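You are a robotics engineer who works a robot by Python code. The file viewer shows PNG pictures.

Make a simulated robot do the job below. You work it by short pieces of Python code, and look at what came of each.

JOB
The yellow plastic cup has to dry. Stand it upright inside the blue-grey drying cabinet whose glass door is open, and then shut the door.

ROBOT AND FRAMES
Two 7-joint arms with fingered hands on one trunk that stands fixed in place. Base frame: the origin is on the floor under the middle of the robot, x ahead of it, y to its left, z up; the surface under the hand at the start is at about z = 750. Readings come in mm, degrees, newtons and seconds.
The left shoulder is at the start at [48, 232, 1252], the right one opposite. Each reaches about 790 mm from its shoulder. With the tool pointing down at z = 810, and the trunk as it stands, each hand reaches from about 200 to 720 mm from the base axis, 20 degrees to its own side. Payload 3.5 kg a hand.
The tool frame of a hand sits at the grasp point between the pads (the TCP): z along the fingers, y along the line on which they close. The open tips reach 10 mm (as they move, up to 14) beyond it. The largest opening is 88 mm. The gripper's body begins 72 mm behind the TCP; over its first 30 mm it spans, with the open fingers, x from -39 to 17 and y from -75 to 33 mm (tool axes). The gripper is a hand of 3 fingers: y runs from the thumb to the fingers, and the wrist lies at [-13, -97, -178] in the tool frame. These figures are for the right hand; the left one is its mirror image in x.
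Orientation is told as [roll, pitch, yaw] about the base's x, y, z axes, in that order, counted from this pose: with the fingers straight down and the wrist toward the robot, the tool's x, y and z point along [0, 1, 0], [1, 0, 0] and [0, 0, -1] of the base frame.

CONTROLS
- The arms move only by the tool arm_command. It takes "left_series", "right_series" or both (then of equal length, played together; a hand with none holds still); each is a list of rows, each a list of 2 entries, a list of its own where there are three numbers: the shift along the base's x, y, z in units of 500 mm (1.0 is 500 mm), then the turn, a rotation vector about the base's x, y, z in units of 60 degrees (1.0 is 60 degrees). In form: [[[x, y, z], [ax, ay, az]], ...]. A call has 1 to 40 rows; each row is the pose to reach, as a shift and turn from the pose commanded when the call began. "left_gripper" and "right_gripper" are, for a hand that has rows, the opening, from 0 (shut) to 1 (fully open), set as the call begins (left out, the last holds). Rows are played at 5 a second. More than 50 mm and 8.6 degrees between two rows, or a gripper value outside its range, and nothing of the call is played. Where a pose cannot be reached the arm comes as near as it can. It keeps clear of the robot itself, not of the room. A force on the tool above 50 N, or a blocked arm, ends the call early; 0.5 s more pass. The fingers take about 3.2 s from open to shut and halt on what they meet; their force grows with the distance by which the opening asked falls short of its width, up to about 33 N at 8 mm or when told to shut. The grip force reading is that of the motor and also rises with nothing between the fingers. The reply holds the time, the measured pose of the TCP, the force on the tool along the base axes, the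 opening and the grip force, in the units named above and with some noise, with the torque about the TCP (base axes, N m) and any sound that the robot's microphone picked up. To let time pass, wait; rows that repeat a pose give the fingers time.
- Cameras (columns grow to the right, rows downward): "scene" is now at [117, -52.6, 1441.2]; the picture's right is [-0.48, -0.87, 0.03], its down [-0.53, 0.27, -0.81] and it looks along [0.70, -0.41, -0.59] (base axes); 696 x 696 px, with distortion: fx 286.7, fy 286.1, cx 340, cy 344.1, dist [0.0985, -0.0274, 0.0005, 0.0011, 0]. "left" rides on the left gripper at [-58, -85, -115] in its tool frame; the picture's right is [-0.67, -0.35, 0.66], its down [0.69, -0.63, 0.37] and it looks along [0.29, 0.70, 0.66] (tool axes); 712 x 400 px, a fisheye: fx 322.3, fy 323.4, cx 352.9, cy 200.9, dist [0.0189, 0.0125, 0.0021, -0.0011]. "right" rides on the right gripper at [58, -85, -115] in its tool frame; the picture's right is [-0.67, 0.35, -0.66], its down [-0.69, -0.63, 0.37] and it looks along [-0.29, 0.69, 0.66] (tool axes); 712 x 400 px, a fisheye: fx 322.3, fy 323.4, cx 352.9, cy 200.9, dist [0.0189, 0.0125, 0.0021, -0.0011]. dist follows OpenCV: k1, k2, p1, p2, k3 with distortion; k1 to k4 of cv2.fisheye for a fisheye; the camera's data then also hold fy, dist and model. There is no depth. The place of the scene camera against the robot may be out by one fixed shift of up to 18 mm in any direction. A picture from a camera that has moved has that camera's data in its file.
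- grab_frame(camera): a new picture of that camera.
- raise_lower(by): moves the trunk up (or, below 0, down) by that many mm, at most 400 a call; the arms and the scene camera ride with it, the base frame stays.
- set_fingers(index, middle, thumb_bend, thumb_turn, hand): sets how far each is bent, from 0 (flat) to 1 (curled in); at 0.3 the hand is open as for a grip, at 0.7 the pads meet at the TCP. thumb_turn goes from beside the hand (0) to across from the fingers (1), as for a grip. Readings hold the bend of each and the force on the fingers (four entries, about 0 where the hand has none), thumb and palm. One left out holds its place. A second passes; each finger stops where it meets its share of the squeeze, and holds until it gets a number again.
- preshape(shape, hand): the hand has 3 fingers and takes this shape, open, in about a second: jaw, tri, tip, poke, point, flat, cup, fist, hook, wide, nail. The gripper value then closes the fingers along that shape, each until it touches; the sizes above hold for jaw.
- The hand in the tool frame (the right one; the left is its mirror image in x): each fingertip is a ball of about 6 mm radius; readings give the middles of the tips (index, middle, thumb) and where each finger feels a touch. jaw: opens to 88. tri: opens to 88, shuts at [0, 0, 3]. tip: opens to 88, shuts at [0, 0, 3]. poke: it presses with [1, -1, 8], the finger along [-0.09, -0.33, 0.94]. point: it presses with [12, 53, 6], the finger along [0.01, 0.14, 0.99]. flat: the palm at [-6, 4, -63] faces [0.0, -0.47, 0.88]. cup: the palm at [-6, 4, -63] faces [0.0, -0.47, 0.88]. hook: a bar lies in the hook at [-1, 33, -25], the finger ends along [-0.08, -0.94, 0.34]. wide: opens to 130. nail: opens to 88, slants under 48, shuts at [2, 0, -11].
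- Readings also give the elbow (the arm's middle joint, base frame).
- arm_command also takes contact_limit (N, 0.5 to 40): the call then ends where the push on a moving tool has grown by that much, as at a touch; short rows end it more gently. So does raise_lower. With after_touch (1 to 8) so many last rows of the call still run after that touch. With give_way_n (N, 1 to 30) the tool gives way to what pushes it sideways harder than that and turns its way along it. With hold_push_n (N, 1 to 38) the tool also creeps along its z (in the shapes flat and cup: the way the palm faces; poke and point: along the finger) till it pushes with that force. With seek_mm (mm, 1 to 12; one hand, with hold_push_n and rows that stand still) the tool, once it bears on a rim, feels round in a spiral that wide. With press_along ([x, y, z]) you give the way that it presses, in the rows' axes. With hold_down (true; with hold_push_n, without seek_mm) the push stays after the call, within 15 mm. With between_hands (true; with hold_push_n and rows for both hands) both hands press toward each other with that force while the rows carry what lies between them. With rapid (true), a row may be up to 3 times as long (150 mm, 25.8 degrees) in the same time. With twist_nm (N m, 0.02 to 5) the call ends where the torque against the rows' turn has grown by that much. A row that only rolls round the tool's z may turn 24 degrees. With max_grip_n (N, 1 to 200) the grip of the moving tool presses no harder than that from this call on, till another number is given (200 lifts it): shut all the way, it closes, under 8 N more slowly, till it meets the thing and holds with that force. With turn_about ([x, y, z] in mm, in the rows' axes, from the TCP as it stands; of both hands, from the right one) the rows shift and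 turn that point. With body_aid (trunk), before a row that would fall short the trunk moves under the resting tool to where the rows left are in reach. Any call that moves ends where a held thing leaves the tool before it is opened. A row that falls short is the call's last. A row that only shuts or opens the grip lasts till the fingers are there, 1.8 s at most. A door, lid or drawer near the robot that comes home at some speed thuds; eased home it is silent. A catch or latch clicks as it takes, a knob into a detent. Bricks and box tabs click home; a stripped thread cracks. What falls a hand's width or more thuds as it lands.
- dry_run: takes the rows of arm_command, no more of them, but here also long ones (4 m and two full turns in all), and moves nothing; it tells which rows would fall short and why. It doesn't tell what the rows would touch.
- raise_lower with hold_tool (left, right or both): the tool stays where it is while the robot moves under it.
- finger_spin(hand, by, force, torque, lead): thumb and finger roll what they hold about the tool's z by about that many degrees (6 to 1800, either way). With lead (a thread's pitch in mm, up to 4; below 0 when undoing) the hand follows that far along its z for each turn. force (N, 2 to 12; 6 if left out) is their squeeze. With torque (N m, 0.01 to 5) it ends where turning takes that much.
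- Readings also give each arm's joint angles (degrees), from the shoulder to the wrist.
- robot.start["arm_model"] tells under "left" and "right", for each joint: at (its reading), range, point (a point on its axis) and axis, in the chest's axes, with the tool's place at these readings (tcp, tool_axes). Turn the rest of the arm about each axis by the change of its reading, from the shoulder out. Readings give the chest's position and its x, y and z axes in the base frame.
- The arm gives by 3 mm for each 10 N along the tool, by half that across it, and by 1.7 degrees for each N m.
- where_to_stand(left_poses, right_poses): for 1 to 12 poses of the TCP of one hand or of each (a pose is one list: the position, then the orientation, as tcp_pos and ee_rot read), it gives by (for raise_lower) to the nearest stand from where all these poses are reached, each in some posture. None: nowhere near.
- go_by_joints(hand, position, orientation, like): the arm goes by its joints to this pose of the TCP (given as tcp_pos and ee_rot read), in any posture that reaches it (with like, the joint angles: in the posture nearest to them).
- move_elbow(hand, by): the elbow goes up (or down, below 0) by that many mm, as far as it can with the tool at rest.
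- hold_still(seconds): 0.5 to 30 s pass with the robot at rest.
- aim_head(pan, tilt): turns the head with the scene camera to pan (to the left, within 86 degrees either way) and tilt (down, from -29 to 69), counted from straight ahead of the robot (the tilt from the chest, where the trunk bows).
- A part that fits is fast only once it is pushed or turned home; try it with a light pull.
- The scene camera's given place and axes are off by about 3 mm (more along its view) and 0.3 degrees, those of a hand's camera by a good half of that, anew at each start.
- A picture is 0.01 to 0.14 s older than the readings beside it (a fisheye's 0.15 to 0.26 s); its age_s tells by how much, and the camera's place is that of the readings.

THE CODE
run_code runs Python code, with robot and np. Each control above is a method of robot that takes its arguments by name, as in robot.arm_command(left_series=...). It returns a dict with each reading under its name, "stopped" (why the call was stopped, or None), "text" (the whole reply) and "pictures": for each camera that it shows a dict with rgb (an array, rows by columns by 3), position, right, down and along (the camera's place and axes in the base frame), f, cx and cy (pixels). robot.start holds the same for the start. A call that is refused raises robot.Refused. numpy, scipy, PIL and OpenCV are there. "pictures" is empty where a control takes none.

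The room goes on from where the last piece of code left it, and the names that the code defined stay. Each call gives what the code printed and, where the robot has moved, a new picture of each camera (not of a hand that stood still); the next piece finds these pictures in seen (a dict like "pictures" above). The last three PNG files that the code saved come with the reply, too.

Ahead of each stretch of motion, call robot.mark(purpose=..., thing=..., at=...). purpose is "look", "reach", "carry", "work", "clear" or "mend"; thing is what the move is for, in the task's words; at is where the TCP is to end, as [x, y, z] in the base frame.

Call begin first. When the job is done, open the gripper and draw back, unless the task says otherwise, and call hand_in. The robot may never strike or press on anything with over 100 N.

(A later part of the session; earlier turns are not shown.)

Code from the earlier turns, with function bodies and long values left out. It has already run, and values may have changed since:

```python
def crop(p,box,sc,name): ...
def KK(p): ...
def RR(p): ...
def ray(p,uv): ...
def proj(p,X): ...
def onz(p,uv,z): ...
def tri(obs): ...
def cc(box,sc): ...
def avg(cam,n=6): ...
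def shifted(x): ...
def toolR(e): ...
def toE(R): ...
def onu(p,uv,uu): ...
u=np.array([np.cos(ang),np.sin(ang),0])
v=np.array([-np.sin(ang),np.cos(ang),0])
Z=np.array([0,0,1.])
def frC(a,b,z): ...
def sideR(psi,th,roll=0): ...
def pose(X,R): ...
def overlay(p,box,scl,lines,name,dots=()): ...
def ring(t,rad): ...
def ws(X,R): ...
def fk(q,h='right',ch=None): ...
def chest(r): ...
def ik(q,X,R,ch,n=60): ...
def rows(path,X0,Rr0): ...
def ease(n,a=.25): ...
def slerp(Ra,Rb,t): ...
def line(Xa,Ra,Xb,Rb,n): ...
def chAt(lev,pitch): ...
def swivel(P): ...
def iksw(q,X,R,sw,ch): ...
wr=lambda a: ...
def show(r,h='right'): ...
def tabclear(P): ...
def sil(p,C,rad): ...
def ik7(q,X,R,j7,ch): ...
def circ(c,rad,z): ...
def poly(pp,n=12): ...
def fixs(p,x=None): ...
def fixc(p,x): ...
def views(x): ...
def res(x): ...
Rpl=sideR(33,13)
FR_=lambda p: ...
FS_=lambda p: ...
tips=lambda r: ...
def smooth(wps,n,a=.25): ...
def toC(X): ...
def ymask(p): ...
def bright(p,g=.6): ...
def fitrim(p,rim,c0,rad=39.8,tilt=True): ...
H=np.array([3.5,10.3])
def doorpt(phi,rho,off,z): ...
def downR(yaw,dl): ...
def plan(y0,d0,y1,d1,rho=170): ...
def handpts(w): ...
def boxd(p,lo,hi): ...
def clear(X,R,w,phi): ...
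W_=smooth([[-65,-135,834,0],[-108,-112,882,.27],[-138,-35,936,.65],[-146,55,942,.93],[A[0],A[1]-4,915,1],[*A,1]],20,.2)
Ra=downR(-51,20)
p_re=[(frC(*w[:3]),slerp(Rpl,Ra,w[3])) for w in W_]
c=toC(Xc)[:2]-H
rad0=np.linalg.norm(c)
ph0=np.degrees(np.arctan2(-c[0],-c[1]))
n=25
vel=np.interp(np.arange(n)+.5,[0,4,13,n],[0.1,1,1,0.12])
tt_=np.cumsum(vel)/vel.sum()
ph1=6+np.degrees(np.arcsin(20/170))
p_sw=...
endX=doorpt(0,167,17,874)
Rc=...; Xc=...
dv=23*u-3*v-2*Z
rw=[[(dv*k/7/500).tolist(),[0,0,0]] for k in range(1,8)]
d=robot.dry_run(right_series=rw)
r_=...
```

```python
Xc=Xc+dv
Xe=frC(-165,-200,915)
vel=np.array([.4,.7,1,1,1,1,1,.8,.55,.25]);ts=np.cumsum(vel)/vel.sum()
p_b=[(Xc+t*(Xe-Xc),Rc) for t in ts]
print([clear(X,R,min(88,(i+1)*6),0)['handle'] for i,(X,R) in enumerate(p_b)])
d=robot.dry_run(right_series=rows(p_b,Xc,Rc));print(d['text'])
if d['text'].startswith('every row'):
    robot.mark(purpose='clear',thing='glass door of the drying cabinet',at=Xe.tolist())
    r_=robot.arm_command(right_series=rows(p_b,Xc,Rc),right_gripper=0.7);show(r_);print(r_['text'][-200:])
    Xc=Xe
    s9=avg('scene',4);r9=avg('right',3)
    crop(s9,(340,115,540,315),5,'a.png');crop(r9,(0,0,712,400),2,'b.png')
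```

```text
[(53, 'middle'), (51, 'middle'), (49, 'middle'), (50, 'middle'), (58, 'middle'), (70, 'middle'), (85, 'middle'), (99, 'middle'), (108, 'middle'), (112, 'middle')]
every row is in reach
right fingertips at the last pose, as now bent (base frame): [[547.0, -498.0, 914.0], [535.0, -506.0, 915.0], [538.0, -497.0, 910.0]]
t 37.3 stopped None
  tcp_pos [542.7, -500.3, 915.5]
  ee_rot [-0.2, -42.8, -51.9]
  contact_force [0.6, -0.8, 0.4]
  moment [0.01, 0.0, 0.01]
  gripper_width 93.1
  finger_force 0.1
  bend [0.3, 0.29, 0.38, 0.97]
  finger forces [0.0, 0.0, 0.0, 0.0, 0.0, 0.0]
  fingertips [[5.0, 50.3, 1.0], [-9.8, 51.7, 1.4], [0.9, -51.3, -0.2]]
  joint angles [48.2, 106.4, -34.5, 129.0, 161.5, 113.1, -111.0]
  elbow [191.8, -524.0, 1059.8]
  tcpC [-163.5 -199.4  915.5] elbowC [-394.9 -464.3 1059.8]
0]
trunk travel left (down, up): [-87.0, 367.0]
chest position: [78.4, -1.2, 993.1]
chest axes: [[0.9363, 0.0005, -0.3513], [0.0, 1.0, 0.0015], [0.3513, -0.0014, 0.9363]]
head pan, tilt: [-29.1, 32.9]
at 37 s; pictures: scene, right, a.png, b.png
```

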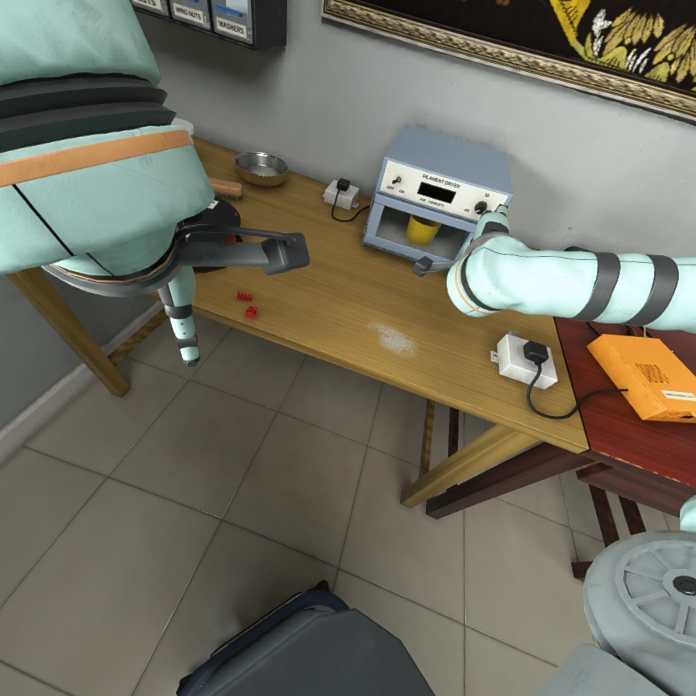

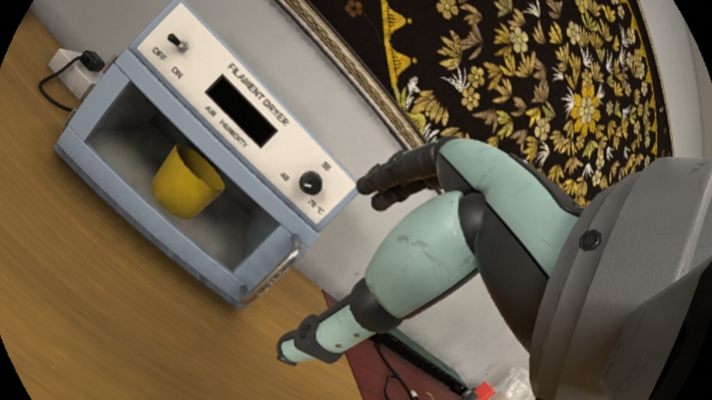

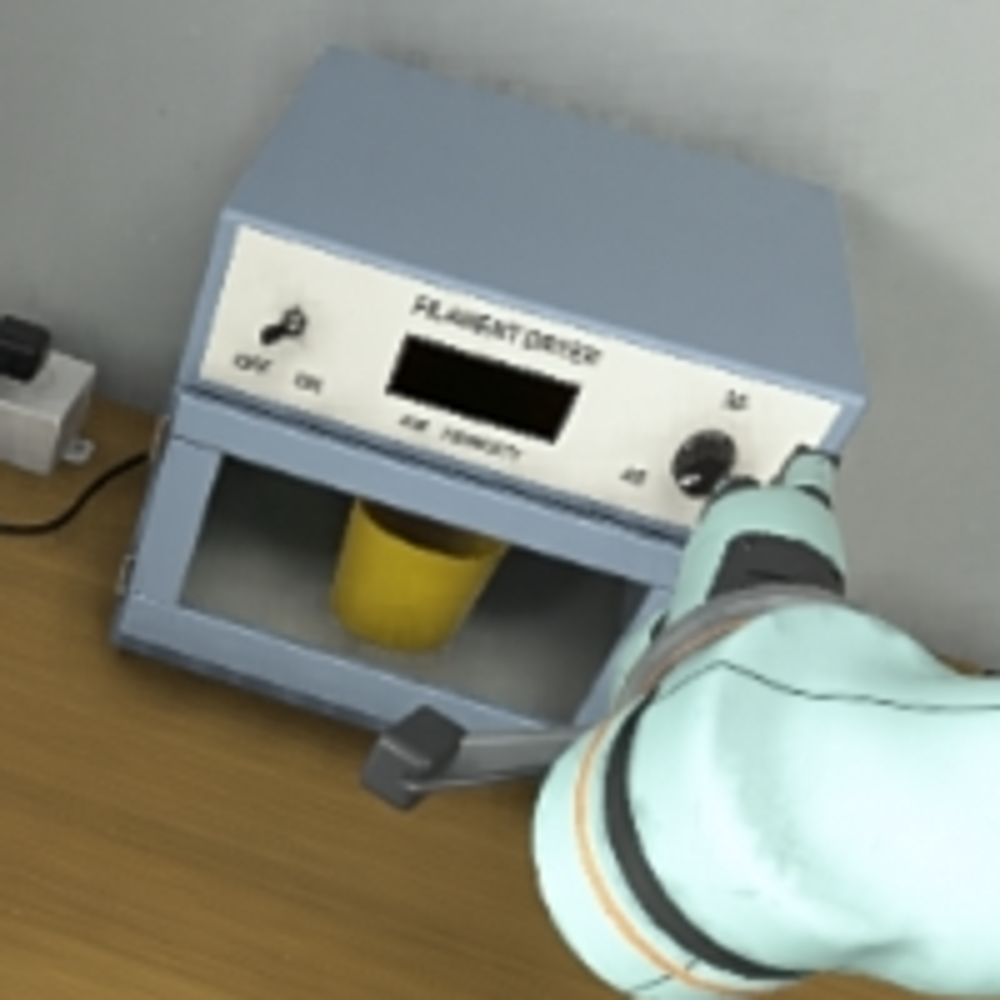

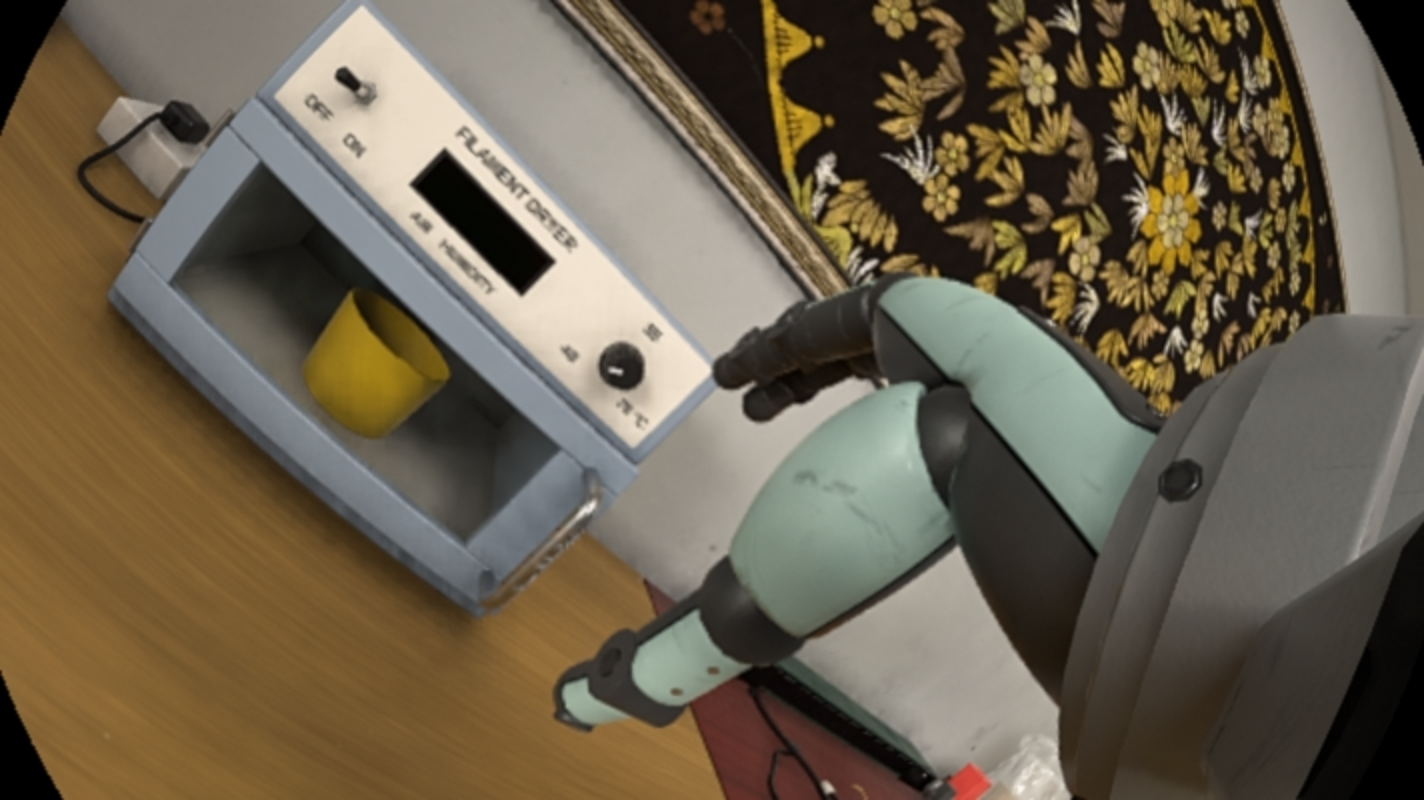

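Request:
hand_in()

```text
Handed in.
```

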